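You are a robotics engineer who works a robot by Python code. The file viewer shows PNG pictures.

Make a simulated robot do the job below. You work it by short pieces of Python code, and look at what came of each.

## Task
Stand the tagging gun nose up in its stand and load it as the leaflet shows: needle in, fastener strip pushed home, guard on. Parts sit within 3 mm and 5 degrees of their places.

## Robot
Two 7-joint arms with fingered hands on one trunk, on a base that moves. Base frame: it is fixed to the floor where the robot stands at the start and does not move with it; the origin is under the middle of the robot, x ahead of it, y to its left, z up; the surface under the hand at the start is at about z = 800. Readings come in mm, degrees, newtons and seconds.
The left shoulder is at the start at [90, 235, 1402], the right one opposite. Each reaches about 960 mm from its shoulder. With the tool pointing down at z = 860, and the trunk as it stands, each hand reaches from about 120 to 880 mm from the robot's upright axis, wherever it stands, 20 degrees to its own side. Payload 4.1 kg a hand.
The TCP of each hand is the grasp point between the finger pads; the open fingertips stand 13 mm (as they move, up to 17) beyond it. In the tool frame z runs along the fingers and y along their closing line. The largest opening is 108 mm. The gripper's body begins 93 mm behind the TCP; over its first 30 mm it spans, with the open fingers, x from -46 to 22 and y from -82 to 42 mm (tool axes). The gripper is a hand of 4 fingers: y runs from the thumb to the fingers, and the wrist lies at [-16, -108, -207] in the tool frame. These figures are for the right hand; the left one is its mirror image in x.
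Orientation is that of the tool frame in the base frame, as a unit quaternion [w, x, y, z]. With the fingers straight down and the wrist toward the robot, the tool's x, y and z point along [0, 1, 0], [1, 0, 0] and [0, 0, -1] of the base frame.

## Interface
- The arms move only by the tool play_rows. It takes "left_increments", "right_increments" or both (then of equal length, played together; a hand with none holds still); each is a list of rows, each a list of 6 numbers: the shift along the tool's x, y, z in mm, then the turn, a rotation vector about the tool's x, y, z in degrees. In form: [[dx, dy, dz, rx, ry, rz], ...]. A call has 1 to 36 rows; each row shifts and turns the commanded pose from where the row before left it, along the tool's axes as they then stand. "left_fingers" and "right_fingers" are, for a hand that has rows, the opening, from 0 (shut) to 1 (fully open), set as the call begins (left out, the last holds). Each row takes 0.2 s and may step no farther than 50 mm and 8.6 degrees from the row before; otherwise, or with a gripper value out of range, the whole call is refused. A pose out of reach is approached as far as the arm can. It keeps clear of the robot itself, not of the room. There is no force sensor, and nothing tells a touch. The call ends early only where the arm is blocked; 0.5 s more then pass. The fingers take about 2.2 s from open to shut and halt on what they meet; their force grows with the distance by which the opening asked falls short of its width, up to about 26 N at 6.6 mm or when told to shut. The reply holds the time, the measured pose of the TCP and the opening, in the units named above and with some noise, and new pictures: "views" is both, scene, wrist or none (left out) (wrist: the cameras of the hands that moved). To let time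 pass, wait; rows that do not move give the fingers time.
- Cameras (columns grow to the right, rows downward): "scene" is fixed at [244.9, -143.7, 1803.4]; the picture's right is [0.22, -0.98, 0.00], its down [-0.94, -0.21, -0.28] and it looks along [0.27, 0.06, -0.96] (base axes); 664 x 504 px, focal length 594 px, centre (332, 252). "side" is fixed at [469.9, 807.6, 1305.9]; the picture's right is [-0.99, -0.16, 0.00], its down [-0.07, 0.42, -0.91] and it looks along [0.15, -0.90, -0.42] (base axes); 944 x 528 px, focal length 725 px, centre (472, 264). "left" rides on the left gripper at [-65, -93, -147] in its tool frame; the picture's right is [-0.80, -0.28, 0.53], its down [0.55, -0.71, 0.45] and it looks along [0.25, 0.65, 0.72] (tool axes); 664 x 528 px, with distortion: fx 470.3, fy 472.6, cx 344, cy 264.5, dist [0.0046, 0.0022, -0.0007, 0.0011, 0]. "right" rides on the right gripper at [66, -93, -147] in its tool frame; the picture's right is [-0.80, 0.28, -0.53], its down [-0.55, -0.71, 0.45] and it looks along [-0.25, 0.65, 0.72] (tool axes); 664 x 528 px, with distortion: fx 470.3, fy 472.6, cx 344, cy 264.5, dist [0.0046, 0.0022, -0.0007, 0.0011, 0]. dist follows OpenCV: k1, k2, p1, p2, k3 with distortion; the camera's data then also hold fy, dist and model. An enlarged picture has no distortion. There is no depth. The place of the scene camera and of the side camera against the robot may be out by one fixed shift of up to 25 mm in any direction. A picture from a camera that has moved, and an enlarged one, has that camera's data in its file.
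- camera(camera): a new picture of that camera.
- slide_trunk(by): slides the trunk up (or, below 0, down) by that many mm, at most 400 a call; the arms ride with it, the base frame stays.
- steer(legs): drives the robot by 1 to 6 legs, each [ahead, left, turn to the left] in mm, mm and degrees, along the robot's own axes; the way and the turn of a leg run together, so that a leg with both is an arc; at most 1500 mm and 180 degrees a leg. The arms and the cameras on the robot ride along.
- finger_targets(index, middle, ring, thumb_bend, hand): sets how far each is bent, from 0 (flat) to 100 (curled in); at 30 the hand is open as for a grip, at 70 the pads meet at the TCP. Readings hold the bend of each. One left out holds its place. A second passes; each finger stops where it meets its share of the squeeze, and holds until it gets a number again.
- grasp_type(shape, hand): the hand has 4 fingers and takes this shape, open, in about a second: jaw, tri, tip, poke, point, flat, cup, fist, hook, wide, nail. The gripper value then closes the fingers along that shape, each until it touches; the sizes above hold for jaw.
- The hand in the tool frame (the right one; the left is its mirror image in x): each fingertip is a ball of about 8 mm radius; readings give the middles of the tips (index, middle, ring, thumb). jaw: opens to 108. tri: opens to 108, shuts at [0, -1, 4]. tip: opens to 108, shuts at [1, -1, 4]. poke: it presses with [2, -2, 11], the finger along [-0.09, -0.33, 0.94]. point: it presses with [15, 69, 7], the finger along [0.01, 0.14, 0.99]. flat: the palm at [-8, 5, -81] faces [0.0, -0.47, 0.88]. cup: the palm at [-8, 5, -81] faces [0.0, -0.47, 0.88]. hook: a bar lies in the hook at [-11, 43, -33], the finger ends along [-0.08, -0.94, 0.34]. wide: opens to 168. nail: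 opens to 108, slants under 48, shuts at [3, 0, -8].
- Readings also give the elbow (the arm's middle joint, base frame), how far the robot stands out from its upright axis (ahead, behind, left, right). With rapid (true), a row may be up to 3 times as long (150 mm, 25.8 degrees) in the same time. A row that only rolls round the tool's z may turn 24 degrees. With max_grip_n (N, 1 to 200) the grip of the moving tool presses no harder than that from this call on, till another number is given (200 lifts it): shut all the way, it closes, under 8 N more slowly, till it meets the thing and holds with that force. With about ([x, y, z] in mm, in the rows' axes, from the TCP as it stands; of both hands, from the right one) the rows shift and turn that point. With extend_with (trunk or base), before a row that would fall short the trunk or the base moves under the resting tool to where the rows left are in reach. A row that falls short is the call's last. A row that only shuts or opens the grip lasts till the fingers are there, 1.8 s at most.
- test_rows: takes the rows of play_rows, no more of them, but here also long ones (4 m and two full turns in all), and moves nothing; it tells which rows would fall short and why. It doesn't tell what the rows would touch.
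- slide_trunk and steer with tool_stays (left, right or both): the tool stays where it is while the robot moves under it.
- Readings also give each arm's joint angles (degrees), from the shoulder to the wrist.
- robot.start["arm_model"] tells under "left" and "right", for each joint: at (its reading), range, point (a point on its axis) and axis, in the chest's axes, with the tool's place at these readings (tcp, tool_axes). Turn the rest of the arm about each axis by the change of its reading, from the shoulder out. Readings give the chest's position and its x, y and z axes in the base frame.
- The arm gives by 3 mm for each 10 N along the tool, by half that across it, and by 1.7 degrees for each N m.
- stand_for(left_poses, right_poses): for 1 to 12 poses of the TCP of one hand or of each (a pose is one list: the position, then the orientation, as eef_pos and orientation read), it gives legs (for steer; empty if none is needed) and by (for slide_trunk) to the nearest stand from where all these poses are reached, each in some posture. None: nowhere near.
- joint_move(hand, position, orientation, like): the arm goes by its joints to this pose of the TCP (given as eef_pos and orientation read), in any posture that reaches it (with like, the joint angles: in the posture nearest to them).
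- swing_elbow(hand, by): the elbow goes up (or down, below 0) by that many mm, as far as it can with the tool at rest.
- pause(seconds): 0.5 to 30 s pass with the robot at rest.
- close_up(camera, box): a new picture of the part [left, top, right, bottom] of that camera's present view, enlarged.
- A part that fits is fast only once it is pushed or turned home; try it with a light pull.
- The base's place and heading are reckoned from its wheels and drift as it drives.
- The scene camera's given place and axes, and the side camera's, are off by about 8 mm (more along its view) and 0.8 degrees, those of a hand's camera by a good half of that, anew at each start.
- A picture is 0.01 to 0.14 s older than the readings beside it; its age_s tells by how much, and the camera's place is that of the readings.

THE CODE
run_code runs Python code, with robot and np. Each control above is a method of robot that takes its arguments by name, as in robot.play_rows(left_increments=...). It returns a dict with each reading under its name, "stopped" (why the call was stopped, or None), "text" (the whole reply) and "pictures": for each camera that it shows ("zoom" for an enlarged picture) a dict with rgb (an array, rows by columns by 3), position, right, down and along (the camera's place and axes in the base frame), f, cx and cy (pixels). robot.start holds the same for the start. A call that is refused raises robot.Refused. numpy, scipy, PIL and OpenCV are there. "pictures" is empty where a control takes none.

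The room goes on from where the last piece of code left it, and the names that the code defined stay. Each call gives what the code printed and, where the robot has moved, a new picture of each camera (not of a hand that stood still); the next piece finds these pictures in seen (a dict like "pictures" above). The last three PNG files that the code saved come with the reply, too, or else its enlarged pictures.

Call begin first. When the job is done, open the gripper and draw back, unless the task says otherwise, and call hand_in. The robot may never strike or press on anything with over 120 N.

Request:
begin()

```text
The code runs in /workdir/runs/start0.
t: 0.0
left_eef_pos: [672.9, 38.3, 1114.0]
left_orientation: [-0.001, 0.707, 0.707, 0.0]
left_grip_width: 107.7
left_shape: jaw
left_bend: [30.0, 30.0, 30.0, 30.0]
left_fingertips: [[-9.0, 61.0, 2.8], [9.6, 61.2, 4.0], [28.4, 61.4, 0.0], [7.1, -60.6, 2.7]]
left_joint angles: [69.5, 36.9, -59.6, 92.2, -135.9, 81.3, -114.3]
left_elbow: [441.6, 368.7, 1325.2]
right_eef_pos: [521.8, -427.8, 1092.3]
right_orientation: [-0.001, 0.707, 0.707, 0.001]
right_grip_width: 107.5
right_shape: jaw
right_bend: [30.0, 30.0, 30.0, 30.0]
right_fingertips: [[9.1, 60.7, 4.0], [-10.3, 61.9, 3.8], [-27.6, 62.3, 0.1], [-6.6, -61.2, 1.8]]
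right_joint angles: [4.2, 43.6, 4.3, 129.9, 37.4, -90.6, 24.7]
right_elbow: [127.4, -503.5, 1117.6]
trunk travel left (down, up): [-896.0, 44.0]
robot x, y, heading: [0.8, -4.0, -0.0]
stands out: [755.0, 289.0, 441.0, 588.0]
chest position: [6.2, -3.0, 1388.6]
chest axes: [[1.0, 0.0, -0.0038], [0.0, 1.0, 0.0011], [0.0038, -0.0011, 1.0]]
at 0 s; pictures: scene, right, left, side
```

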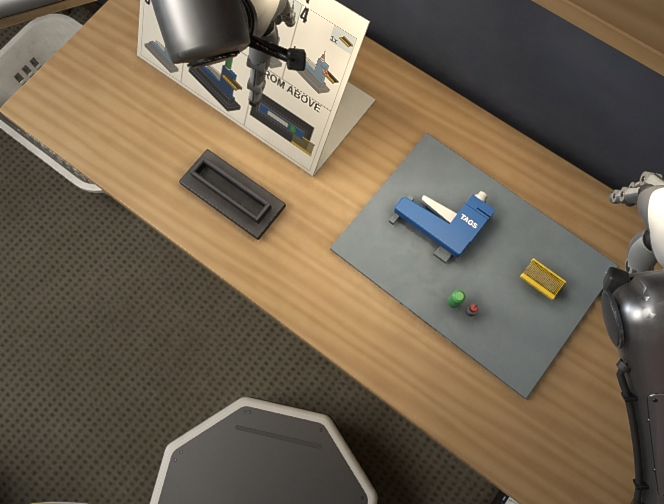

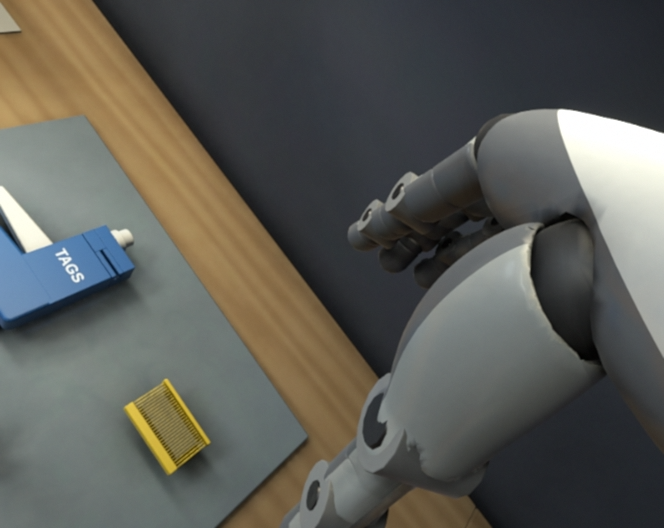

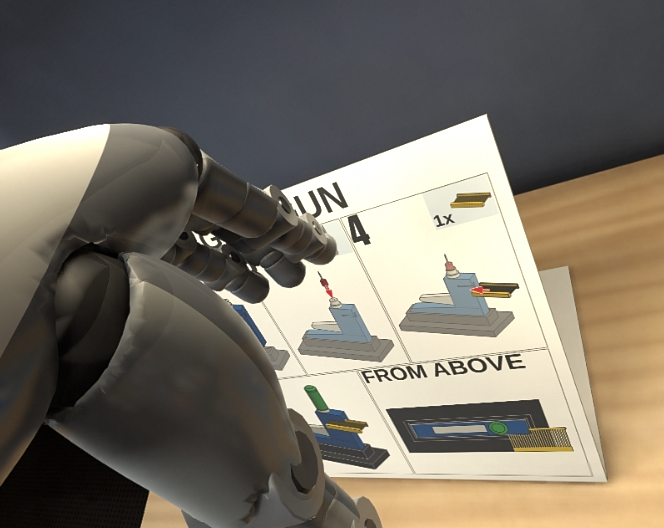

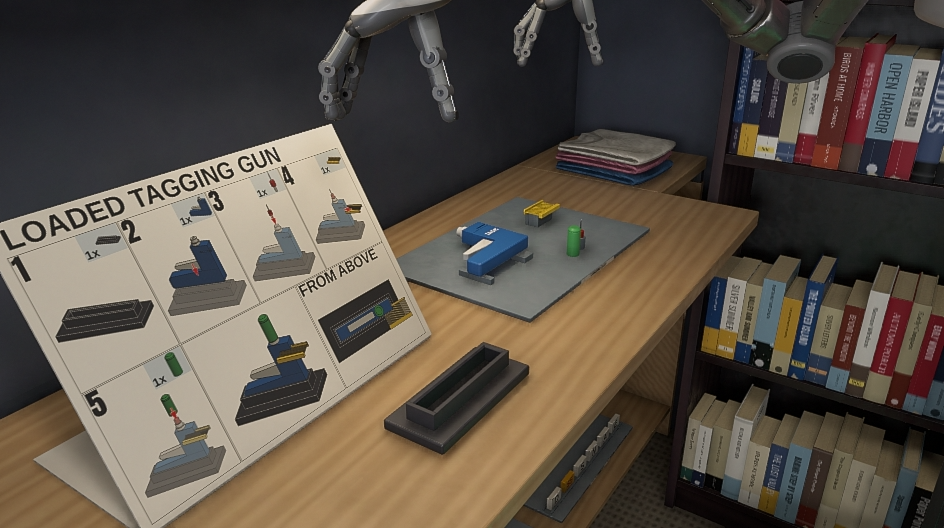

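```python
from PIL import Image
import os, time
print(os.getcwd())
print(robot.start.keys())
def save(p, name):
    Image.fromarray(p['rgb']).save(name)
def zoom(cam, box, name):
    r = robot.close_up(camera=cam, box=box)
    p = r['pictures']['zoom']
    save(p, name)
    return p
z1 = zoom('side',[0,110,440,528],'a.png')
z2 = zoom('side',[430,170,650,320],'b.png')
z3 = zoom('scene',[370,170,590,340],'c.png')
print({k:v for k,v in z3.items() if k!='rgb'}, z3['rgb'].shape)
print(robot.start['arm_model'])
```

```text
/workdir/runs/start0
dict_keys(['stopped', 'text', 't', 'left_eef_pos', 'left_orientation', 'left_grip_width', 'left_shape', 'left_bend', 'left_fingertips', 'left_joint angles', 'left_elbow', 'right_eef_pos', 'right_orientation', 'right_grip_width', 'right_shape', 'right_bend', 'right_fingertips', 'right_joint angles', 'right_elbow', 'trunk travel left (down, up)', 'robot x, y, heading', 'stands out', 'chest position', 'chest axes', 'pictures', 'arm_model'])
{'position': array([ 244.9, -143.7, 1803.4]), 'right': array([ 0.216 , -0.9764,  0.    ]), 'down': array([-0.9371, -0.2074, -0.2806]), 'along': array([ 0.274 ,  0.0606, -0.9598]), 'f': 1761.5, 'cx': -106.8, 'cy': 243.1, 'age_s': 0.028} (504, 664, 3)
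{'left': {'at': [69.53, 36.91, -59.55, 92.21, -135.93, 81.28, -114.26], 'range': [[-66.0, 170.0], [-23.0, 147.0], [-147.0, 147.0], [2.0, 144.0], [-164.0, 164.0], [-115.0, 115.0], [-172.0, 172.0]], 'point': [[64.7, 167.3, 0.4], [85.1, 236.7, 13.9], [186.5, 284.9, -10.5], [437.2, 369.3, -63.5], [509.4, 286.3, -56.6], [555.4, 57.2, -64.1], [588.7, 57.2, -107.8]], 'axis': [[0.0011, -0.9557, -0.2944], [0.3464, -0.2758, 0.8966], [-0.8827, -0.4194, 0.212], [-0.1377, -0.2005, -0.97], [-0.415, 0.9009, -0.1273], [0.7244, 0.4118, 0.5528], [-0.607, 0.001, 0.7947]], 'slides': [False, False, False, False, False, False, False], 'tcp': [664.9, 40.8, -270.3], 'tool_axes': [[-0.0002, 1.0, -0.0014], [1.0, 0.0002, 0.0065], [0.0065, -0.0014, -1.0]]}, 'right': {'at': [4.23, 43.62, 4.28, 129.9, 37.44, -90.55, 24.66], 'range': [[-66.0, 170.0], [-23.0, 147.0], [-147.0, 147.0], [2.0, 144.0], [-164.0, 164.0], [-115.0, 115.0], [-172.0, 172.0]], 'point': [[64.7, -164.1, 0.7], [66.3, -237.6, 0.9], [74.2, -316.9, -81.9], [123.9, -502.8, -271.1], [221.4, -476.0, -227.0], [403.8, -441.4, -85.0], [437.2, -441.5, -128.7]], 'axis': [[-0.0011, -0.955, 0.2966], [-0.997, -0.0219, -0.0742], [0.0687, -0.69, -0.7206], [-0.1098, -0.7231, 0.6819], [0.7166, 0.4179, 0.5585], [0.3316, -0.9085, 0.2543], [0.6067, -0.001, -0.7949]], 'slides': [False, False, False, False, False, False, False], 'tcp': [513.3, -425.5, -291.3], 'tool_axes': [[0.0, 1.0, -0.0013], [1.0, 0.0, 0.0061], [0.0061, -0.0013, -1.0]]}}
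at 0 s; pictures: a.png, b.png, c.png
```

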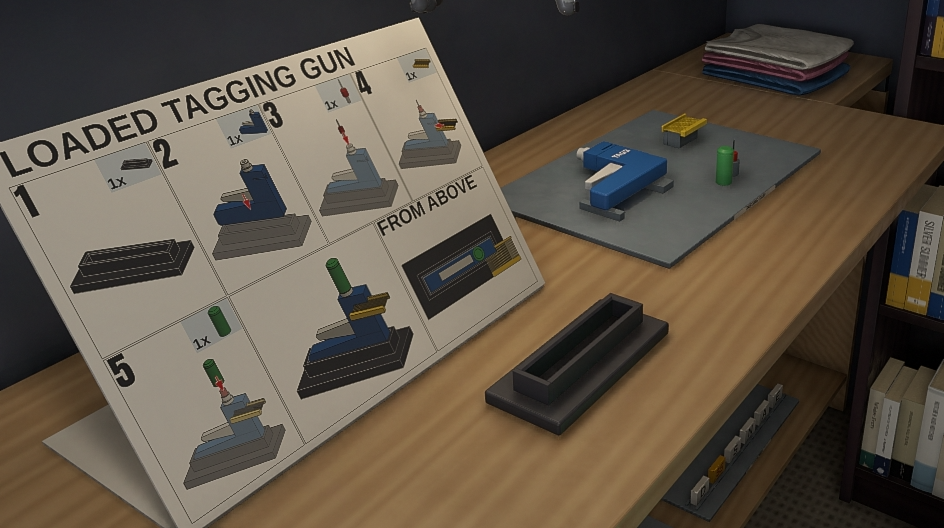

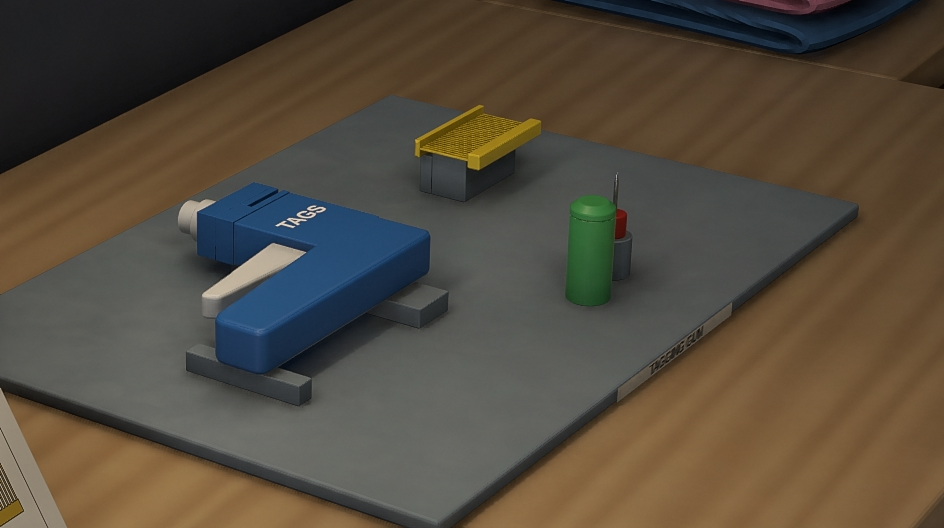

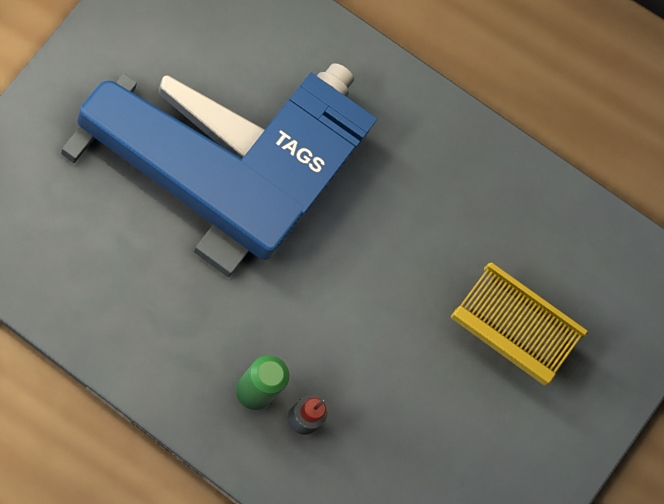

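```python
z1 = zoom('side',[240,150,400,290],'a.png')
z2 = zoom('side',[200,280,420,430],'b.png')
z3 = zoom('left',[280,180,600,480],'c.png')
```

```text
at 0 s; pictures: a.png, b.png, c.png
```

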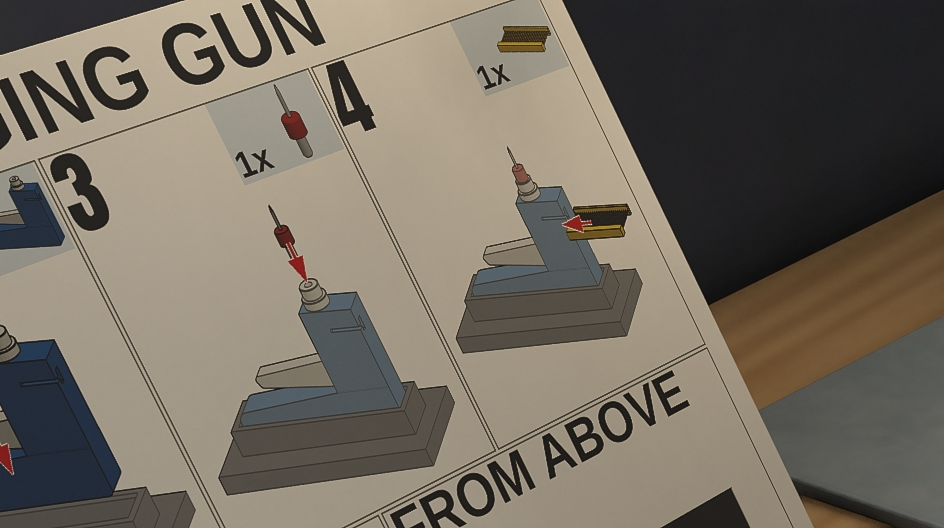

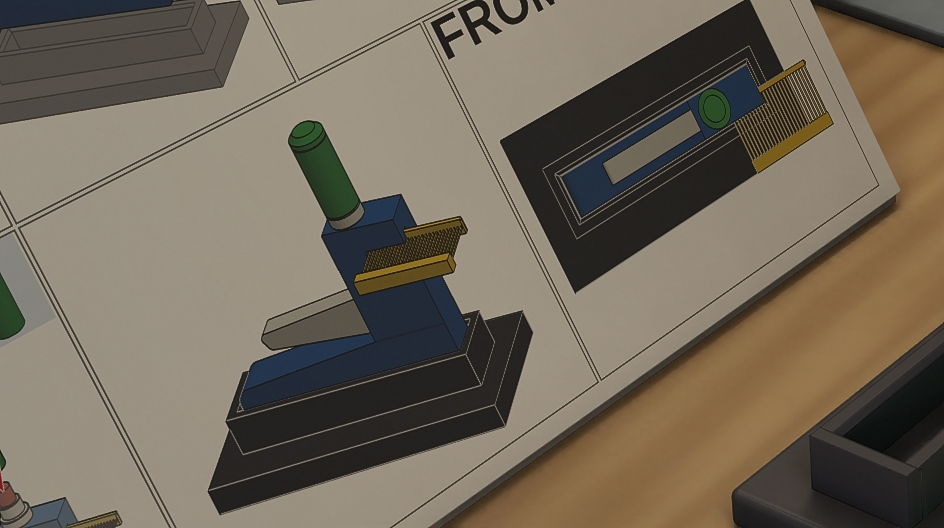

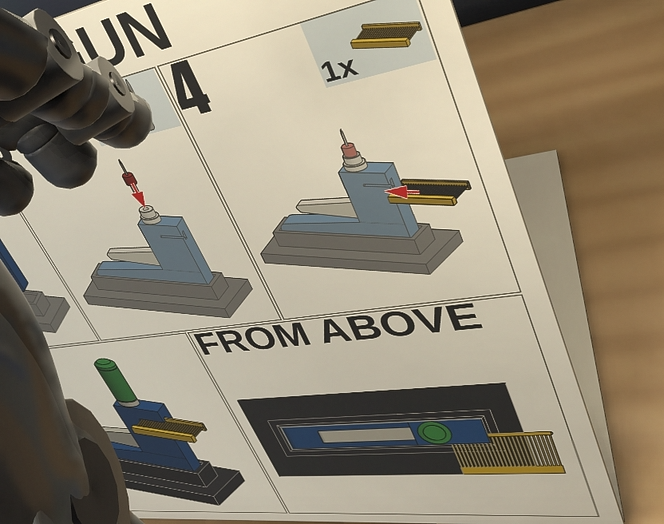

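```python
z1 = zoom('left',[390,240,540,350],'a.png')
z2 = zoom('left',[380,375,590,475],'b.png')
z3 = zoom('side',[110,340,290,510],'c.png')
```

```text
at 0 s; pictures: a.png, b.png, c.png
```

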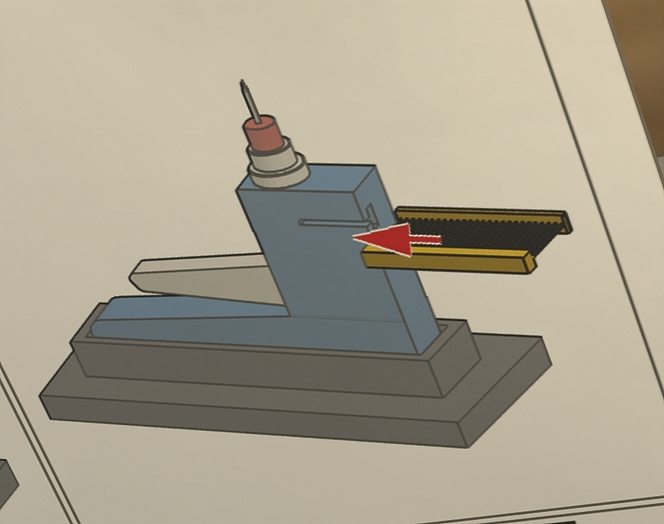

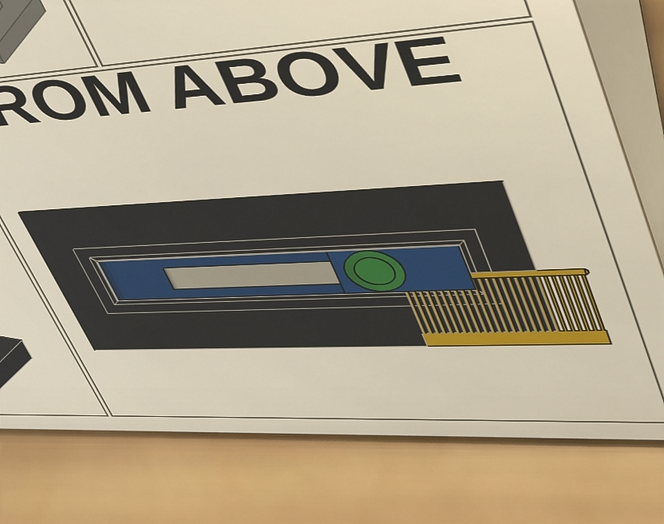

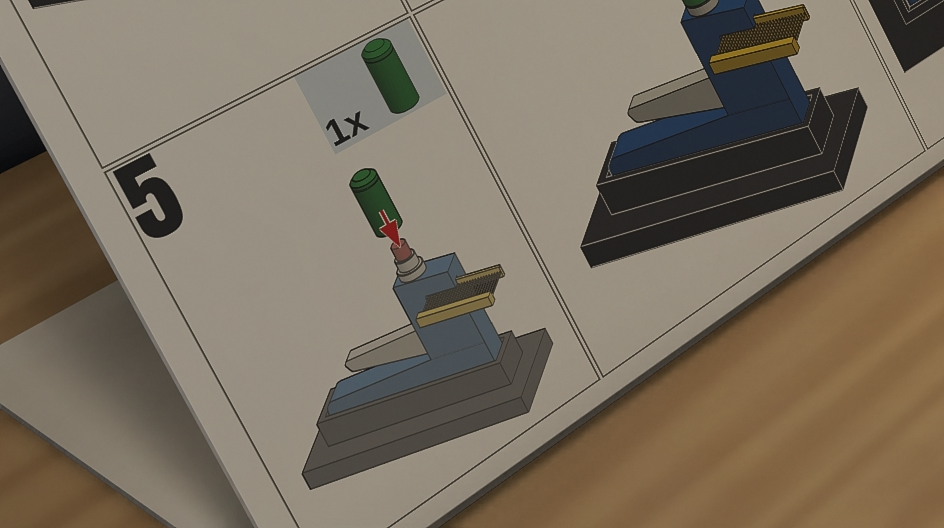

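```python
import cv2
from scipy.spatial.transform import Rotation as Rot
np.set_printoptions(precision=2, suppress=True, linewidth=150)
def q2R(q): return Rot.from_quat([q[1],q[2],q[3],q[0]]).as_matrix()
def R2q(R):
    x,y,z,w = Rot.from_matrix(R).as_quat(); return [float(w),float(x),float(y),float(z)]
def ray(p,u,v):
    if 'dist' in p and p['dist'] is not None:
        K=np.array([[p['f'],0,p['cx']],[0,p.get('fy',p['f']),p['cy']],[0,0,1]])
        xy=cv2.undistortPoints(np.array([[[u,v]]],float),K,np.array(p['dist'],float))[0,0]
    else:
        xy=[(u-p['cx'])/p['f'],(v-p['cy'])/p.get('fy',p['f'])]
    d=np.array(p['along'])+xy[0]*np.array(p['right'])+xy[1]*np.array(p['down'])
    return np.array(p['position'],float), d/np.linalg.norm(d)
def onz(p,u,v,z):
    o,d=ray(p,u,v); return o+d*(z-o[2])/d[2]
def proj(p,X):
    X=np.atleast_2d(np.array(X,float))-np.array(p['position'])
    c=np.stack([X@np.array(p['right']),X@np.array(p['down']),X@np.array(p['along'])],1)
    K=np.array([[p['f'],0,p['cx']],[0,p.get('fy',p['f']),p['cy']],[0,0,1]],float)
    dist=np.array(p['dist'],float) if 'dist' in p and p['dist'] is not None else np.zeros(5)
    uv,_=cv2.projectPoints(c,np.zeros(3),np.zeros(3),K,dist)
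    return uv[:,0,:].squeeze()
def tri(*obs):
    A=np.zeros((3,3));b=np.zeros(3);rs=[]
    for p,u,v in obs:
        o,d=ray(p,u,v);M=np.eye(3)-np.outer(d,d);A+=M;b+=M@o;rs.append((o,M))
    X=np.linalg.solve(A,b)
    return X,[round(float(np.linalg.norm(M@(X-o))),2) for o,M in rs]
for k,p in robot.start['pictures'].items():
    print(k,{a:b for a,b in p.items() if a!='rgb'})
g1 = zoom('side',[445,205,545,290],'a.png')
g2 = zoom('side',[510,190,610,265],'b.png')
g3 = zoom('side',[375,330,540,460],'c.png')
```

```text
scene {'position': array([ 244.9, -143.7, 1803.4]), 'right': array([ 0.22, -0.98,  0.  ]), 'down': array([-0.94, -0.21, -0.28]), 'along': array([ 0.27,  0.06, -0.96]), 'f': 594.2, 'cx': 332.0, 'cy': 252.0, 'age_s': 0.028}
right {'position': array([ 430.3, -361.6, 1238.6]), 'right': array([ 0.29, -0.8 ,  0.53]), 'down': array([-0.71, -0.55, -0.45]), 'along': array([ 0.65, -0.25, -0.72]), 'f': 470.3, 'cx': 344.0, 'cy': 264.5, 'fy': 472.6, 'dist': array([ 0.,  0., -0.,  0.,  0.]), 'model': 'radial', 'age_s': 0.022}
left {'position': array([ 580.4,  -28.3, 1261.3]), 'right': array([-0.28, -0.8 , -0.53]), 'down': array([-0.71,  0.55, -0.45]), 'along': array([ 0.65,  0.25, -0.72]), 'f': 470.3, 'cx': 344.0, 'cy': 264.5, 'fy': 472.6, 'dist': array([ 0.,  0., -0.,  0.,  0.]), 'model': 'radial', 'age_s': 0.053}
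side {'position': array([ 469.9,  807.6, 1305.9]), 'right': array([-0.99, -0.16,  0.  ]), 'down': array([-0.07,  0.42, -0.91]), 'along': array([ 0.15, -0.9 , -0.42]), 'f': 725.3, 'cx': 472.0, 'cy': 264.0, 'age_s': 0.029}
at 0 s; pictures: a.png, b.png, c.png
```

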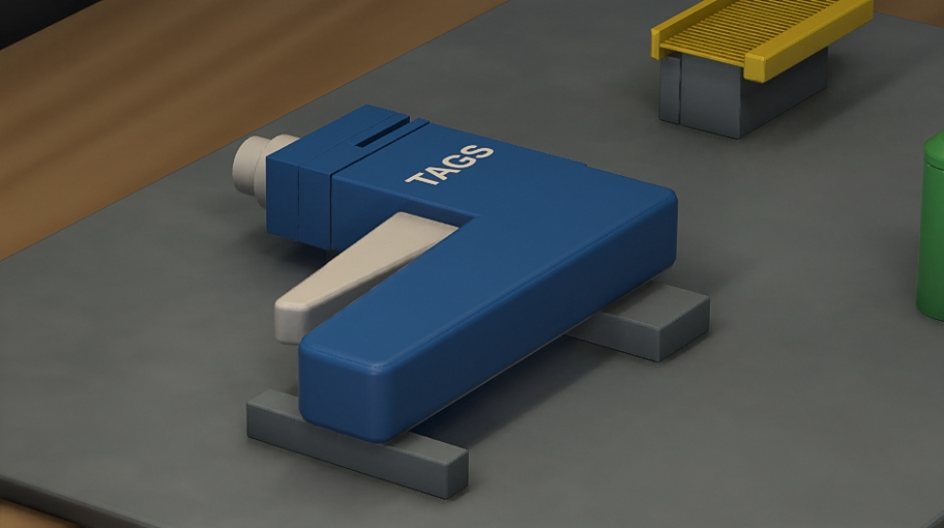

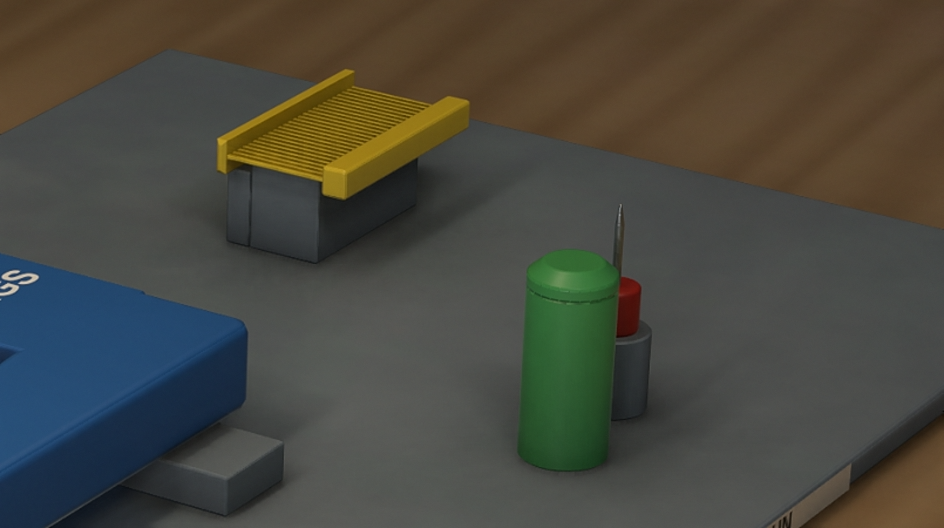

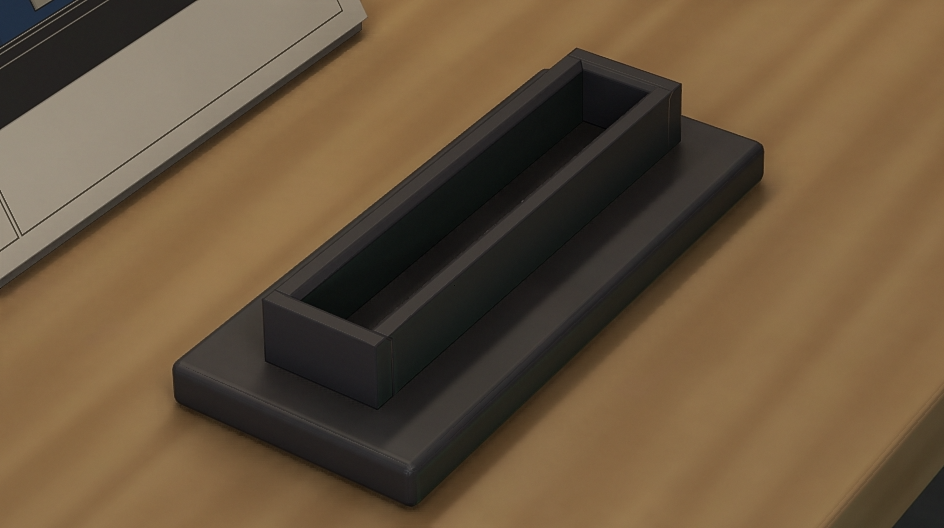

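```python
s1 = zoom('scene',[380,180,505,270],'a.png')
s2 = zoom('scene',[170,140,300,245],'b.png')
s3 = zoom('right',[0,170,240,490],'c.png')
```

```text
at 0 s; pictures: a.png, b.png, c.png
```

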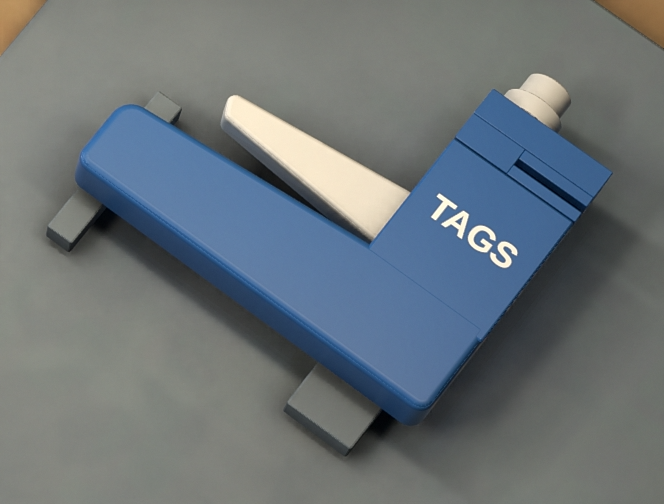

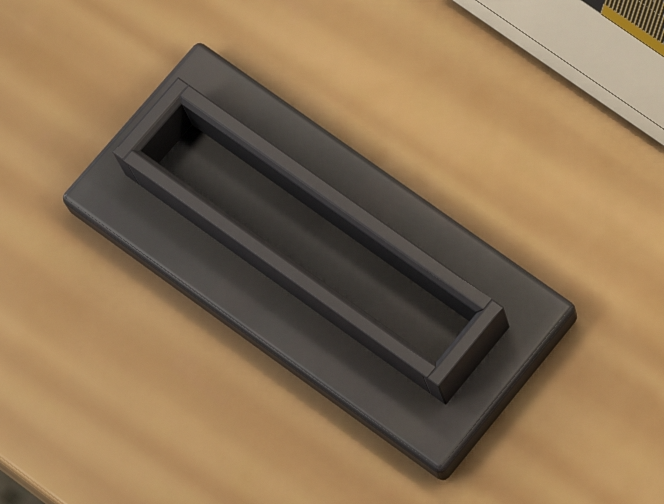

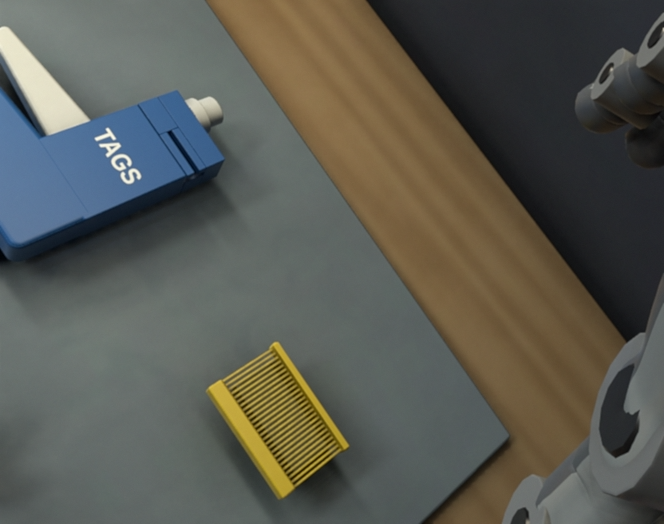

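```python
P0=robot.start['pictures']
print('gun head top corner (nose, slot side)', tri((s1,613,173),(g1,367,104)), tri((s1,613,173),(s3,224,157)), tri((g1,367,104),(s3,224,157)))
print('gun head top corner (nose, trigger side)', tri((s1,495,89),(g1,267,155)), tri((s1,495,89),(s3,178,90)), tri((g1,267,155),(s3,178,90)))
print('inner corner', tri((s1,370,243),(g1,478,217)), tri((s1,370,243),(s3,41,138)), tri((g1,478,217),(s3,41,138)))
print('stand rim')
for a,b in [((180,78),(263,296)),((114,151),(379,343)),((508,324),(577,48)),((443,401),(682,83))]:
    print(tri((s2,*a),(g3,*b)))
print('stand base')
for a,b in [((198,44),(173,366)),((64,198),(413,472)),((443,474),(764,146))]:
    print(tri((s2,*a),(g3,*b)))
print('mat')
print(tri((P0['scene'],331,247),(P0['side'],531,319)))
print(tri((P0['scene'],527,397),(P0['side'],649,226)))
print(tri((P0['scene'],428,133),(P0['right'],84,115)))
print(tri((P0['scene'],614,261),(P0['right'],307,436)))
print('strip')
print(tri((z3 if False else P0['scene'],566,281),(s3,349,446)), tri((g2,350,70),(s3,349,446)))
print(tri((g2,219,138),(s3,274,342)), tri((g2,345,177),(s3,207,391)), tri((g2,469,101),(s3,283,497)))
```

```text
gun head top corner (nose, slot side) (array([ 648.65, -340.06,  847.49]), [2.24, 2.24]) (array([ 620.15, -326.08,  902.03]), [7.52, 7.52]) (array([ 641.03, -318.75,  853.84]), [2.62, 2.62])
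gun head top corner (nose, trigger side) (array([ 669.29, -298.61,  847.58]), [2.09, 2.09]) (array([ 645.45, -289.12,  888.45]), [7.62, 7.62]) (array([ 661.46, -279.67,  853.03]), [2.98, 2.98])
inner corner (array([ 608.29, -267.58,  846.74]), [2.45, 2.45]) (array([ 588.3 , -261.23,  890.08]), [5.67, 5.67]) (array([ 601.45, -250.1 ,  852.24]), [2.58, 2.58])
stand rim
(array([644.48, 178.64, 838.45]), [0.47, 0.47])
(array([610.22, 194.02, 838.86]), [0.14, 0.14])
(array([579.22,  36.84, 836.5 ]), [2.29, 2.29])
(array([545.27,  52.28, 836.91]), [2.04, 2.04])
stand base
(array([668.98, 183.35, 816.04]), [0.61, 0.61])
(array([597.06, 215.13, 815.41]), [0.18, 0.18])
(array([522.24,  49.52, 816.18]), [0.16, 0.16])
mat
(array([533.64, -77.27, 812.1 ]), [2.63, 2.63])
(array([ 353.54, -440.47,  818.6 ]), [2.68, 2.68])
(array([ 762.05, -198.47,  845.24]), [9.14, 9.14])
(array([ 741.36, -692.98,  469.51]), [11.8, 11.8])
strip
(array([ 486.17, -402.66, 1049.44]), [1.38, 1.38]) (array([ 542.53, -445.8 ,  854.12]), [1.44, 1.44])
(array([ 570.05, -390.18,  853.76]), [2.65, 2.65]) (array([ 537.36, -376.34,  850.83]), [2.63, 2.63]) (array([ 510.82, -429.19,  853.59]), [1.54, 1.54])
at 0 s; pictures: none, as the robot has not moved
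```

```python
rs=[robot.pause(seconds=0.5) for i in range(6)]
for r in rs: print(r['t'], r['right_eef_pos'], r['right_orientation'], r['left_eef_pos'], r['left_orientation'], r['robot x, y, heading'], r['chest position'])
print(rs[-1]['text'])
for i in range(3):
    r=robot.camera(camera='right'); p=r['pictures']['right']
    print(r.keys()); print([repr(list(map(float,p[k]))) for k in ('position','right','along')], p['dist'].tolist())
print([m for m in dir(robot) if not m.startswith('_')])
```

```text
0.5 [521.9, -428.3, 1091.9] [-0.002, 0.707, 0.707, 0.0] [672.9, 38.1, 1114.1] [-0.001, 0.707, 0.707, 0.0] [0.8, -4.0, -0.0] [6.2, -3.1, 1388.6]
1.0 [521.8, -428.2, 1092.0] [-0.001, 0.707, 0.707, 0.001] [672.8, 38.5, 1114.0] [-0.001, 0.707, 0.707, 0.0] [0.8, -4.0, -0.0] [6.1, -3.0, 1388.6]
1.5 [521.8, -428.1, 1092.0] [-0.001, 0.707, 0.707, 0.001] [672.8, 38.5, 1114.0] [-0.001, 0.707, 0.707, 0.0] [0.8, -4.0, -0.0] [6.1, -3.0, 1388.6]
2.0 [521.8, -428.1, 1092.0] [-0.001, 0.707, 0.707, 0.001] [672.8, 38.5, 1114.0] [-0.001, 0.707, 0.707, 0.0] [0.8, -4.0, -0.0] [6.1, -3.0, 1388.6]
2.5 [521.8, -428.1, 1092.0] [-0.001, 0.707, 0.707, 0.001] [672.8, 38.5, 1114.0] [-0.001, 0.707, 0.707, 0.0] [0.8, -4.0, -0.0] [6.1, -3.0, 1388.6]
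3.1 [521.8, -428.1, 1092.0] [-0.001, 0.707, 0.707, 0.001] [672.8, 38.5, 1114.0] [-0.001, 0.707, 0.707, 0.0] [0.8, -4.0, -0.0] [6.1, -3.0, 1388.6]
t: 3.1
left_eef_pos: [672.8, 38.5, 1114.0]
left_orientation: [-0.001, 0.707, 0.707, 0.0]
left_grip_width: 107.7
left_shape: jaw
left_bend: [30.0, 30.0, 30.0, 30.0]
left_fingertips: [[-9.0, 61.0, 2.8], [9.6, 61.2, 4.0], [28.4, 61.4, 0.0], [7.1, -60.6, 2.7]]
left_joint angles: [69.6, 36.9, -59.6, 92.2, -135.9, 81.3, -114.3]
left_elbow: [442.4, 367.7, 1325.4]
right_eef_pos: [521.8, -428.1, 1092.0]
right_orientation: [-0.001, 0.707, 0.707, 0.001]
right_grip_width: 107.5
right_shape: jaw
right_bend: [30.0, 30.0, 30.0, 30.0]
right_fingertips: [[9.1, 60.7, 4.0], [-10.3, 61.9, 3.8], [-27.6, 62.3, 0.1], [-6.6, -61.2, 1.8]]
right_joint angles: [4.2, 43.6, 4.3, 129.8, 37.5, -90.5, 24.6]
right_elbow: [127.4, -503.5, 1117.6]
trunk travel left (down, up): [-896.0, 44.0]
robot x, y, heading: [0.8, -4.0, -0.0]
stands out: [755.0, 289.0, 441.0, 588.0]
chest position: [6.1, -3.0, 1388.6]
chest axes: [[1.0, 0.0, -0.0038], [0.0, 1.0, 0.0012], [0.0038, -0.0012, 1.0]]
dict_keys(['stopped', 'text', 'taken', 'pictures'])
['[430.5, -362.1, 1238.5]', '[0.2856, -0.7992, 0.5289]', '[0.6464, -0.2468, -0.7219]'] [0.0046, 0.0022, -0.0007, 0.0011, 0.0]
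dict_keys(['stopped', 'text', 'taken', 'pictures'])
['[430.5, -362.1, 1238.5]', '[0.2856, -0.7992, 0.5289]', '[0.6464, -0.2468, -0.7219]'] [0.0046, 0.0022, -0.0007, 0.0011, 0.0]
dict_keys(['stopped', 'text', 'taken', 'pictures'])
['[430.5, -362.1, 1238.5]', '[0.2856, -0.7992, 0.5289]', '[0.6464, -0.2468, -0.7219]'] [0.0046, 0.0022, -0.0007, 0.0011, 0.0]
['Refused', 'start']
at 3 s; pictures: scene, side
```

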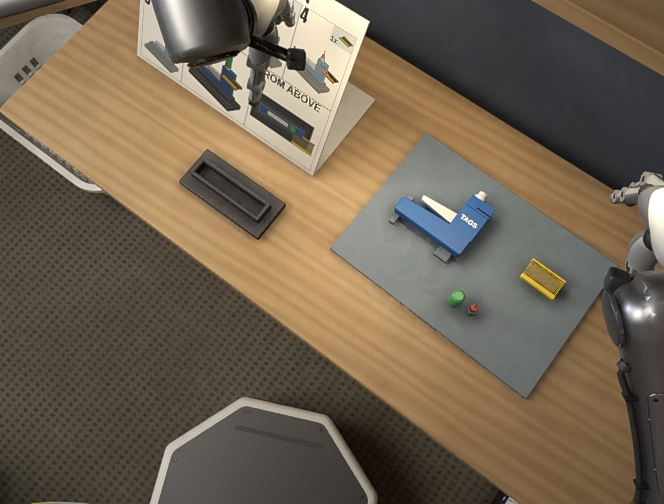

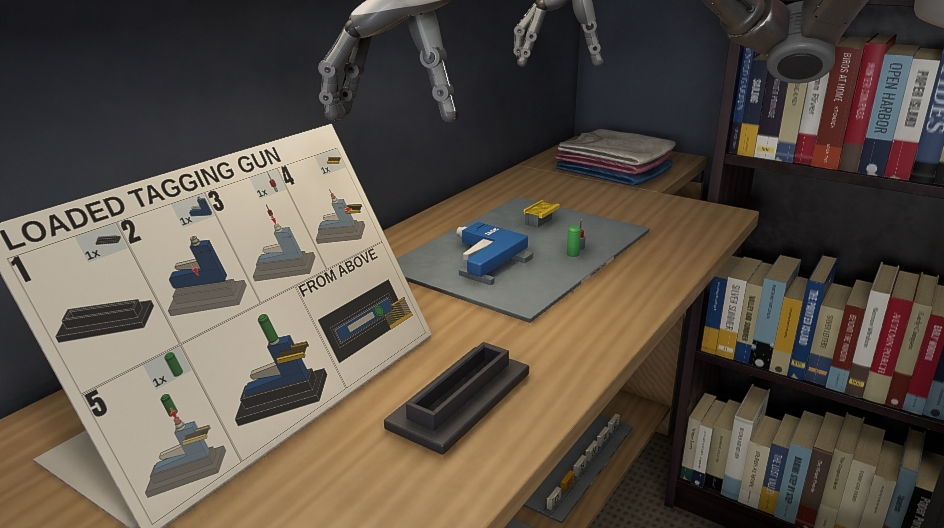

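```python
from scipy.optimize import least_squares
AM=robot.start['arm_model']
def fk_chest(hand,q,allpts=False):
    m=AM[hand]; R=np.eye(3); t=np.zeros(3); pts=[]
    for i in range(7):
        a=np.array(m['axis'][i]); a=a/np.linalg.norm(a); p=np.array(m['point'][i])
        pts.append(R@p+t)
        Ri=Rot.from_rotvec(a*np.radians(q[i]-m['at'][i])).as_matrix()
        t=R@(p-Ri@p)+t; R=R@Ri
    T=R@np.array(m['tcp'])+t; RT=R@np.array(m['tool_axes']).T
    return (T,RT,pts) if allpts else (T,RT)
def Rz(d): return Rot.from_euler('z',d,degrees=True).as_matrix()
def rv(a,d): a=np.array(a,float); return Rot.from_rotvec(a/np.linalg.norm(a)*np.radians(d)).as_matrix()
def ik(hand,pos,R,base,q0,w=0.02):
    # base=(x,y,heading,chest z)
    Rb=Rz(base[2]); c=np.array([base[0],base[1],base[3]])+Rb@np.array([5.3,1,0])
    pc=Rb.T@(np.array(pos)-c); Rc=Rb.T@R
    rg=np.array(AM[hand]['range']); mid=rg.mean(1); half=(rg[:,1]-rg[:,0])/2
    def f(q):
        T,RT=fk_chest(hand,q)
        return np.r_[T-pc, 300*Rot.from_matrix(RT@Rc.T).as_rotvec(), w*50*((q-mid)/half)**3]
    s=least_squares(f,np.clip(q0,rg[:,0]+1,rg[:,1]-1),bounds=(rg[:,0],rg[:,1]),max_nfev=60)
    err=np.linalg.norm(s.fun[:6]); marg=np.minimum(s.x-rg[:,0],rg[:,1]-s.x)
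    T,RT,pts=fk_chest(hand,s.x,True)
    return s.x,err,marg.min(),Rb@pts[3]+c
ang=-24.5
n=np.array([np.cos(np.radians(ang)),np.sin(np.radians(ang)),0]); e=np.array([-n[1],n[0],0]); Z=np.array([0,0,1.])
def frame(y,z):
    z=np.array(z,float);z/=np.linalg.norm(z); y=np.array(y,float); y=y-z*(y@z); y/=np.linalg.norm(y)
    return np.stack([np.cross(y,z),y,z],1)
def W(nn,ee,z): return n*nn+e*ee+Z*z
cs=lambda d:(np.cos(np.radians(d)),np.sin(np.radians(d)))
def poses(tilt):
    c,s=cs(tilt)
    return {'gunpick':(W(700,-10,830),frame(-e,-Z*c-n*s)),
      'gunplace':(W(494,312,885),frame(-e,n*c-Z*s)),
      'needlepick':(W(563,-101,830),frame(n,-Z)),
      'needleplace':(W(494,320,925),frame(n,-Z)),
      'strippick':(W(662,-165,830),frame(n,-Z)),
      'stripplace':(W(478,250,890),frame(n,-Z))}
q0=np.array(AM['right']['at'])
for base in [(0.8,-4,0,1389),(0.8,-4,0,1300),(*W(30,200,0)[:2],-24.5,1300),(*W(30,350,0)[:2],-24.5,1300),(*W(30,350,0)[:2],-45,1300),(*W(30,450,0)[:2],-45,1300)]:
    print(np.round(base))
    for k,(p,R) in poses(20).items():
        q,err,mg,el=ik('right',p,R,base,q0)
        print('  ',k,np.round(q),round(err,1),round(mg),np.round([el@n,el@e,el[2]]))
```

```text
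[   1.   -4.    0. 1389.]
   gunpick [  62.   12. -100.   21.   90.  -93.  132.] 8.0 19 [ 479.  -35. 1208.]
   gunplace [  16.  -23.  -41.   53.  -70. -100.  172.] 122.9 0 [ 191.   14. 1064.]
   needlepick [ -7.  30. -30. 108. -11. -68.  64.] 0.0 36 [ 219. -358. 1049.]
   needleplace [ 47.   4. -74.  82.  10. -98. 105.] 0.0 17 [ 412.  -34. 1129.]
   strippick [ -1.  35. -22.  97.   2. -60.  57.] 0.0 47 [ 276. -372. 1071.]
   stripplace [ 23.   1. -57.  88. -17. -96.  85.] 0.0 19 [ 304.  -91. 1043.]
[   1.   -4.    0. 1300.]
   gunpick [ 64.  -7.  79.  25. -92. -99. 104.] 0.0 16 [ 446.   29. 1128.]
   gunplace [  22.  -23.  -45.   56.  -67. -110.  172.] 81.7 0 [214.  30. 987.]
   needlepick [ -6.  26. -22. 122.  -8. -82.  53.] 0.0 22 [ 216. -340.  951.]
   needleplace [  57.    9.  -75.   94.   22. -108.  110.] 0.0 7 [ 461.  -26. 1099.]
   strippick [  1.  45. -24. 111.   9. -71.  62.] 0.0 33 [ 308. -414. 1024.]
   stripplace [  23.   -5.  -49.   96.  -23. -105.   72.] 0.0 10 [284. -59. 957.]
[ 110.  170.  -24. 1300.]
   gunpick [  56.   -4.   -8.   24.  -18. -106.  102.] 0.0 9 [ 431.   50. 1104.]
   gunplace [ -3. -23. -55.  67. -87. -94. 172.] 20.3 0 [106. 136. 958.]
   needlepick [  6.  44. -34. 117.  12. -66.  49.] 0.0 27 [ 164. -291. 1019.]
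   needleplace [  65.   14.  -92.  116.   26. -101.  116.] 0.0 14 [ 465.  -27. 1145.]
   strippick [ 16.  44. -30.  99.  24. -59.  39.] 0.0 45 [ 230. -287. 1038.]
   stripplace [  22.    8.  -65.  115.  -13. -104.   68.] 0.0 11 [261. -49. 950.]
[ 172.  306.  -24. 1300.]
   gunpick [ 52.   1.  23.  29. -47. -97.  85.] 0.0 18 [ 430.  144. 1088.]
   gunplace [ -9.  -6. -51.  88. -84. -87. 169.] 0.0 3 [ 66. 180. 924.]
   needlepick [ -3.  39.  -6. 109.  28. -63.  18.] 0.0 35 [ 116. -126. 1001.]
   needleplace [  11.    4.  -48.  124.  -18. -104.   45.] 0.0 11 [198. 113. 929.]
   strippick [ 13.  37.  -2.  85.  36. -61.   3.] 0.0 54 [ 220. -112. 1013.]
   stripplace [  0.   8. -40. 128. -18. -95.  36.] 0.0 16 [128.  82. 919.]
[ 172.  306.  -45. 1300.]
   gunpick [  76.   -3. -118.   21.   89.  -84.  108.] 38.0 19 [ 391.   99. 1173.]
   gunplace [ -2. -11. -65.  77. -81. -82. 169.] 0.0 3 [ 48. 198. 930.]
   needlepick [ 27.  40. -42.  97.  31. -56.  28.] 0.0 47 [ 117. -166. 1044.]
   needleplace [ 58.  15. -88. 118.  18. -93.  92.] 0.0 22 [ 328.  -30. 1104.]
   strippick [ 42.  35. -45.  69.  46. -47.  14.] 0.0 58 [ 216. -151. 1086.]
   stripplace [ 38.  21. -77. 120.   6. -91.  73.] 0.0 24 [ 223.  -61. 1018.]
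[ 214.  397.  -45. 1300.]
   gunpick [  74.    4. -120.   21.   89.  -79.  102.] 43.5 19 [ 387.  150. 1173.]
   gunplace [ -6.  -2. -56.  89. -79. -73. 164.] 0.0 8 [ 11. 248. 919.]
   needlepick [ 26.  41. -31.  86.  43. -54.   9.] 0.0 58 [ 116.  -72. 1050.]
   needleplace [ 46.  27. -77. 124.  14. -90.  77.] 0.0 20 [ 251.   -1. 1067.]
   strippick [ 47.  34. -39.  49.  61. -45. -11.] 0.0 47 [ 246.  -50. 1113.]
   stripplace [ 27.  29. -62. 124.   7. -85.  57.] 0.0 20 [ 146.   -2. 1001.]
at 3 s; pictures: none, as the robot has not moved
```

```python
def skew(a): return np.array([[0,-a[2],a[1]],[a[2],0,-a[0]],[-a[1],a[0],0]])
def fkv(hand,Q):
    m=AM[hand];N=len(Q);R=np.tile(np.eye(3),(N,1,1));t=np.zeros((N,3));P=[];A=[]
    for i in range(7):
        a=np.array(m['axis'][i]);a=a/np.linalg.norm(a);p=np.array(m['point'][i]);K=skew(a)
        P.append(R@p+t);A.append(R@a)
        th=np.radians(Q[:,i]-m['at'][i])[:,None,None]
        Ri=np.eye(3)+np.sin(th)*K+(1-np.cos(th))*(K@K)
        t=np.einsum('nij,nj->ni',R,p-Ri@p)+t;R=R@Ri
    return R@np.array(m['tcp'])+t, R@np.array(m['tool_axes']).T, np.stack(P,1), np.stack(A,1)
def ikv(hand,Pc,Rc,Q,it=60):
    rg=np.array(AM[hand]['range']);mid=rg.mean(1);half=(rg[:,1]-rg[:,0])/2
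    Q=Q.copy()
    for k in range(it):
        T,RT,P,A=fkv(hand,Q)
        er=np.concatenate([Pc-T,300*Rot.from_matrix(Rc@RT.transpose(0,2,1)).as_rotvec()],1)
        J=np.concatenate([np.cross(A,T[:,None]-P),300*A],2).transpose(0,2,1)
        Jp=J.transpose(0,2,1)@np.linalg.inv(J@J.transpose(0,2,1)+np.eye(6)*(400 if k<it-10 else 25))
        dq=np.einsum('nij,nj->ni',Jp,er)
        if k<it-8:
            g=0.25*(np.exp(-(Q-rg[:,0])/15)-np.exp(-(rg[:,1]-Q)/15))
            dq+=g-np.einsum('nij,nj->ni',Jp@J,g)
        s=np.maximum(1,np.abs(dq).max(1,keepdims=True)/0.35)
        Q=np.clip(Q+np.degrees(dq/s),rg[:,0],rg[:,1])
    T,RT,P,A=fkv(hand,Q)
    er=np.linalg.norm(np.concatenate([Pc-T,300*Rot.from_matrix(Rc@RT.transpose(0,2,1)).as_rotvec()],1),axis=1)
    return Q,er,np.minimum(Q-rg[:,0],rg[:,1]-Q).min(1),P[:,3]
rng=np.random.default_rng(0)
def best(hand,plist,base,ns=10):
    Rb=Rz(base[2]); c=np.array([base[0],base[1],base[3]])+Rb@np.array([5.3,1,0])
    Pc=np.repeat(np.array([Rb.T@(p-c) for p,R in plist]),ns,0);Rc=np.repeat(np.array([Rb.T@R for p,R in plist]),ns,0)
    Q=np.array([20,30,-20,90,0,0,0])+rng.uniform(-1,1,(len(Pc),7))*np.array([30,20,50,30,130,100,130])
    Q,er,mg,el=ikv(hand,Pc,Rc,Q)
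    sc=np.where(er<2,mg,-er).reshape(-1,ns); i=sc.argmax(1); idx=np.arange(len(plist))*ns+i
    return sc.max(1),Q[idx],el[idx]@Rb.T+c
def gunposes(sg,tilt):
    c,s=cs(tilt)
    return [(W(700,-10,830),frame(sg*e,-Z*c-n*s)),(W(494,312,885),frame(sg*e,n*c-Z*s))]
t0=time.time()
for base in [(0.8,-4,0,1389),(*W(60,200,0)[:2],-24.5,1340),(*W(60,350,0)[:2],-24.5,1340),(*W(60,50,0)[:2],-24.5,1340)]:
    print(np.round(base))
    for hand in ('right','left'):
        for sg in (-1,1):
            pl=sum([gunposes(sg,t) for t in (10,25,45)],[])
            sc,Q,el=best(hand,pl,base)
            print('  ',hand,sg,np.round(sc))
print(time.time()-t0)
```

```text
[   1.   -4.    0. 1389.]
   right -1 [  18. -176.  -26. -129.  -84.  -48.]
   right 1 [ 55.  28.  -9.  33. -75.  35.]
   left -1 [-146.   59. -176.   59. -232.   62.]
   left 1 [-272.   39. -298.   34. -294.   28.]
[ 138.  157.  -24. 1340.]
   right -1 [ 28.   3.  10.   3. -57.   4.]
   right 1 [ 49.  38. -14.  40. -80.  33.]
   left -1 [ -50.   39.  -88.   31. -142.   25.]
   left 1 [-167.   28. -185.   26. -190.   20.]
[ 200.  294.  -24. 1340.]
   right -1 [ 19.  20.  20.  19. -46.  17.]
   right 1 [  33.   41.  -46.   32. -112.   23.]
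   left -1 [-136.   46. -177.   36. -207.   25.]
   left 1 [-315.   11. -317.   11. -323.   11.]
[  75.   21.  -24. 1340.]
   right -1 [  19. -171.  -30. -140.  -91. -189.]
   right 1 [ 45.  17. -12.  22. -78.  24.]
   left -1 [ 34.  43. -39.  37. -90.  30.]
   left 1 [ -41.   25.  -78.   17. -127.   30.]
1.5852620601654053
at 3 s; pictures: none, as the robot has not moved
```

```python
o=onz(s1,613,173,847.5); o2=onz(s1,495,89,847.5)
eg=(o2-o)/np.linalg.norm(o2-o); ng=np.array([eg[1],-eg[0],0]); print(np.degrees(np.arctan2(ng[1],ng[0])))
for nm,uv,z in [('headL',(495,89),847.5),('inner',(370,243),847.5),('trig top at head',(409,192),843),('trig end a',(236,96),843),('trig end b',(222,116),843),('handle end front',(131,104),846),('handle end back',(78,158),846),('back corner',(425,410),846),('slot end a',(524,150),847.5),('slot end b',(516,162),847.5),('slot in a',(590,196),847.5),('slot in b',(581,211),847.5),('nose tip',(551,82),836),('step',(478,342),847.5)]:
    X=onz(s1,*uv,z)-o; print(nm,np.round([X@eg,X@ng],1))
```

```text
-26.33108478925212
headL [46.3 -0. ]
inner [ 47.1 -68.5]
trig top at head [ 47.7 -44.6]
trig end a [111.  -52.8]
trig end b [110.4 -61.3]
handle end front [135.5 -77.7]
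handle end back [ 137.7 -103.4]
back corner [   1.2 -102.3]
slot end a [ 26.9 -11.5]
slot end b [ 26.5 -16.5]
slot in a [  1.3 -11.1]
slot in b [  0.7 -17.2]
nose tip [34. 19.]
step [  1.1 -74. ]
at 3 s; pictures: none, as the robot has not moved
```

```python
def allposes():
    pl=gunposes(-1,15)+gunposes(1,10)
    pl+=[(W(563,-101,830),frame(n,-Z)),(W(494,320,945),frame(n,-Z)),(W(662,-165,830),frame(n,-Z)),(W(478,240,905),frame(n,-Z))]
    return pl
for ee in (100,200,260,320,380):
  for nn in (0,60):
    for hd in (-10,-24.5,-40):
      out=[]
      for cz in (1320,1420):
        sc,Q,el=best('right',allposes(),(*W(nn,ee,0)[:2],hd,cz))
        out.append(np.round(sc).astype(int).tolist())
      print(ee,nn,hd,out)
```

```text
100 0 -10 [[25, -7, 52, 36, 28, 36, 43, 14], [-15, -88, 24, 34, 43, 20, 59, 26]]
100 0 -24.5 [[-23, -128, 22, 25, 36, 24, 52, 28], [-68, -210, -53, 23, 51, 17, 56, 23]]
100 0 -40 [[-79, -171, -65, 16, 45, 8, 45, 17], [-115, -370, -117, 11, 43, 3, 46, 15]]
100 60 -10 [[26, -29, 55, 37, 20, 21, 33, 24], [25, -98, 56, 32, 37, 17, 49, 27]]
100 60 -24.5 [[22, -113, 52, 28, 28, 18, 41, 24], [-19, -225, 31, 22, 44, 19, 57, 23]]
100 60 -40 [[-33, -203, -6, 19, 37, 7, 51, 18], [-79, -302, -54, 14, 51, 4, 52, 16]]
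200 0 -10 [[29, 8, 46, 45, 30, 36, 46, 26], [27, 7, -9, 46, 45, 27, 63, 31]]
200 0 -24.5 [[22, 5, -5, 43, 36, 34, 54, 28], [-51, -8, -56, 34, 51, 28, 64, 30]]
200 0 -40 [[-58, -40, -64, 30, 45, 22, 63, 20], [-99, -75, -109, 23, 58, 17, 52, 30]]
200 60 -10 [[30, 6, 57, 42, 22, 11, 39, 21], [35, 6, 50, 46, 40, 28, 54, 30]]
200 60 -24.5 [[25, 3, 50, 42, 27, 29, 43, 17], [27, 1, 19, 37, 43, 25, 61, 29]]
200 60 -40 [[-5, -11, -8, 33, 37, 18, 54, 23], [-53, -95, -59, 28, 52, 18, 61, 28]]
260 0 -10 [[29, 13, 39, 42, 32, 14, 50, 19], [29, 13, -22, 51, 47, 25, 67, 31]]
260 0 -24.5 [[20, 10, -16, 48, 37, 32, 58, 22], [-38, 10, -61, 45, 53, 26, 67, 34]]
260 0 -40 [[-50, 6, -70, 40, 46, 28, 65, 29], [-92, 0, -116, 35, 58, 27, 51, 35]]
260 60 -10 [[28, 12, 50, 38, 26, 12, 41, 14], [34, 13, 33, 54, 44, 25, 60, 27]]
260 60 -24.5 [[28, 10, 45, 43, 29, 16, 49, 19], [24, 9, -11, 47, 44, 24, 63, 33]]
260 60 -40 [[23, 7, -18, 40, 38, 25, 57, 21], [-44, 4, -64, 38, 53, 23, 53, 31]]
320 0 -10 [[33, 19, 34, 39, 41, 20, 62, 13], [30, 19, -40, 58, 55, 27, 70, 27]]
320 0 -24.5 [[23, 16, -30, 44, 41, 18, 63, 21], [-36, 16, -77, 53, 58, 28, 62, 34]]
320 0 -40 [[-48, 12, -79, 42, 50, 33, 67, 24], [-81, 10, -116, 42, 61, 30, 44, 39]]
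320 60 -10 [[35, 18, 48, 35, 34, 13, 49, 8], [37, 18, 38, 54, 47, 24, 63, 22]]
320 60 -24.5 [[27, 17, 34, 40, 33, 23, 52, 15], [23, 16, -27, 52, 53, 27, 70, 28]]
320 60 -40 [[25, 14, -34, 39, 41, 28, 62, 21], [-36, 14, -75, 45, 56, 26, 59, 35]]
380 0 -10 [[34, 24, -12, 37, 48, 13, 63, 9], [37, 24, -62, 56, 60, 24, 62, 23]]
380 0 -24.5 [[33, 22, -49, 42, 49, 23, 69, 17], [-38, 22, -89, 39, 67, 31, 53, 31]]
380 0 -40 [[-47, 19, -93, 49, 55, 27, 58, 25], [-89, 16, -126, 37, 62, 32, -7, 39]]
380 60 -10 [[31, 24, 36, 33, 42, 7, 61, 3], [37, 24, -13, 52, 52, 19, 63, 19]]
380 60 -24.5 [[32, 23, 30, 37, 43, 16, 59, 10], [28, 22, -45, 56, 54, 26, 67, 24]]
380 60 -40 [[30, 21, -47, 43, 46, 26, 68, 19], [-41, 20, -87, 40, 63, 30, 54, 32]]
at 3 s; pictures: none, as the robot has not moved
```

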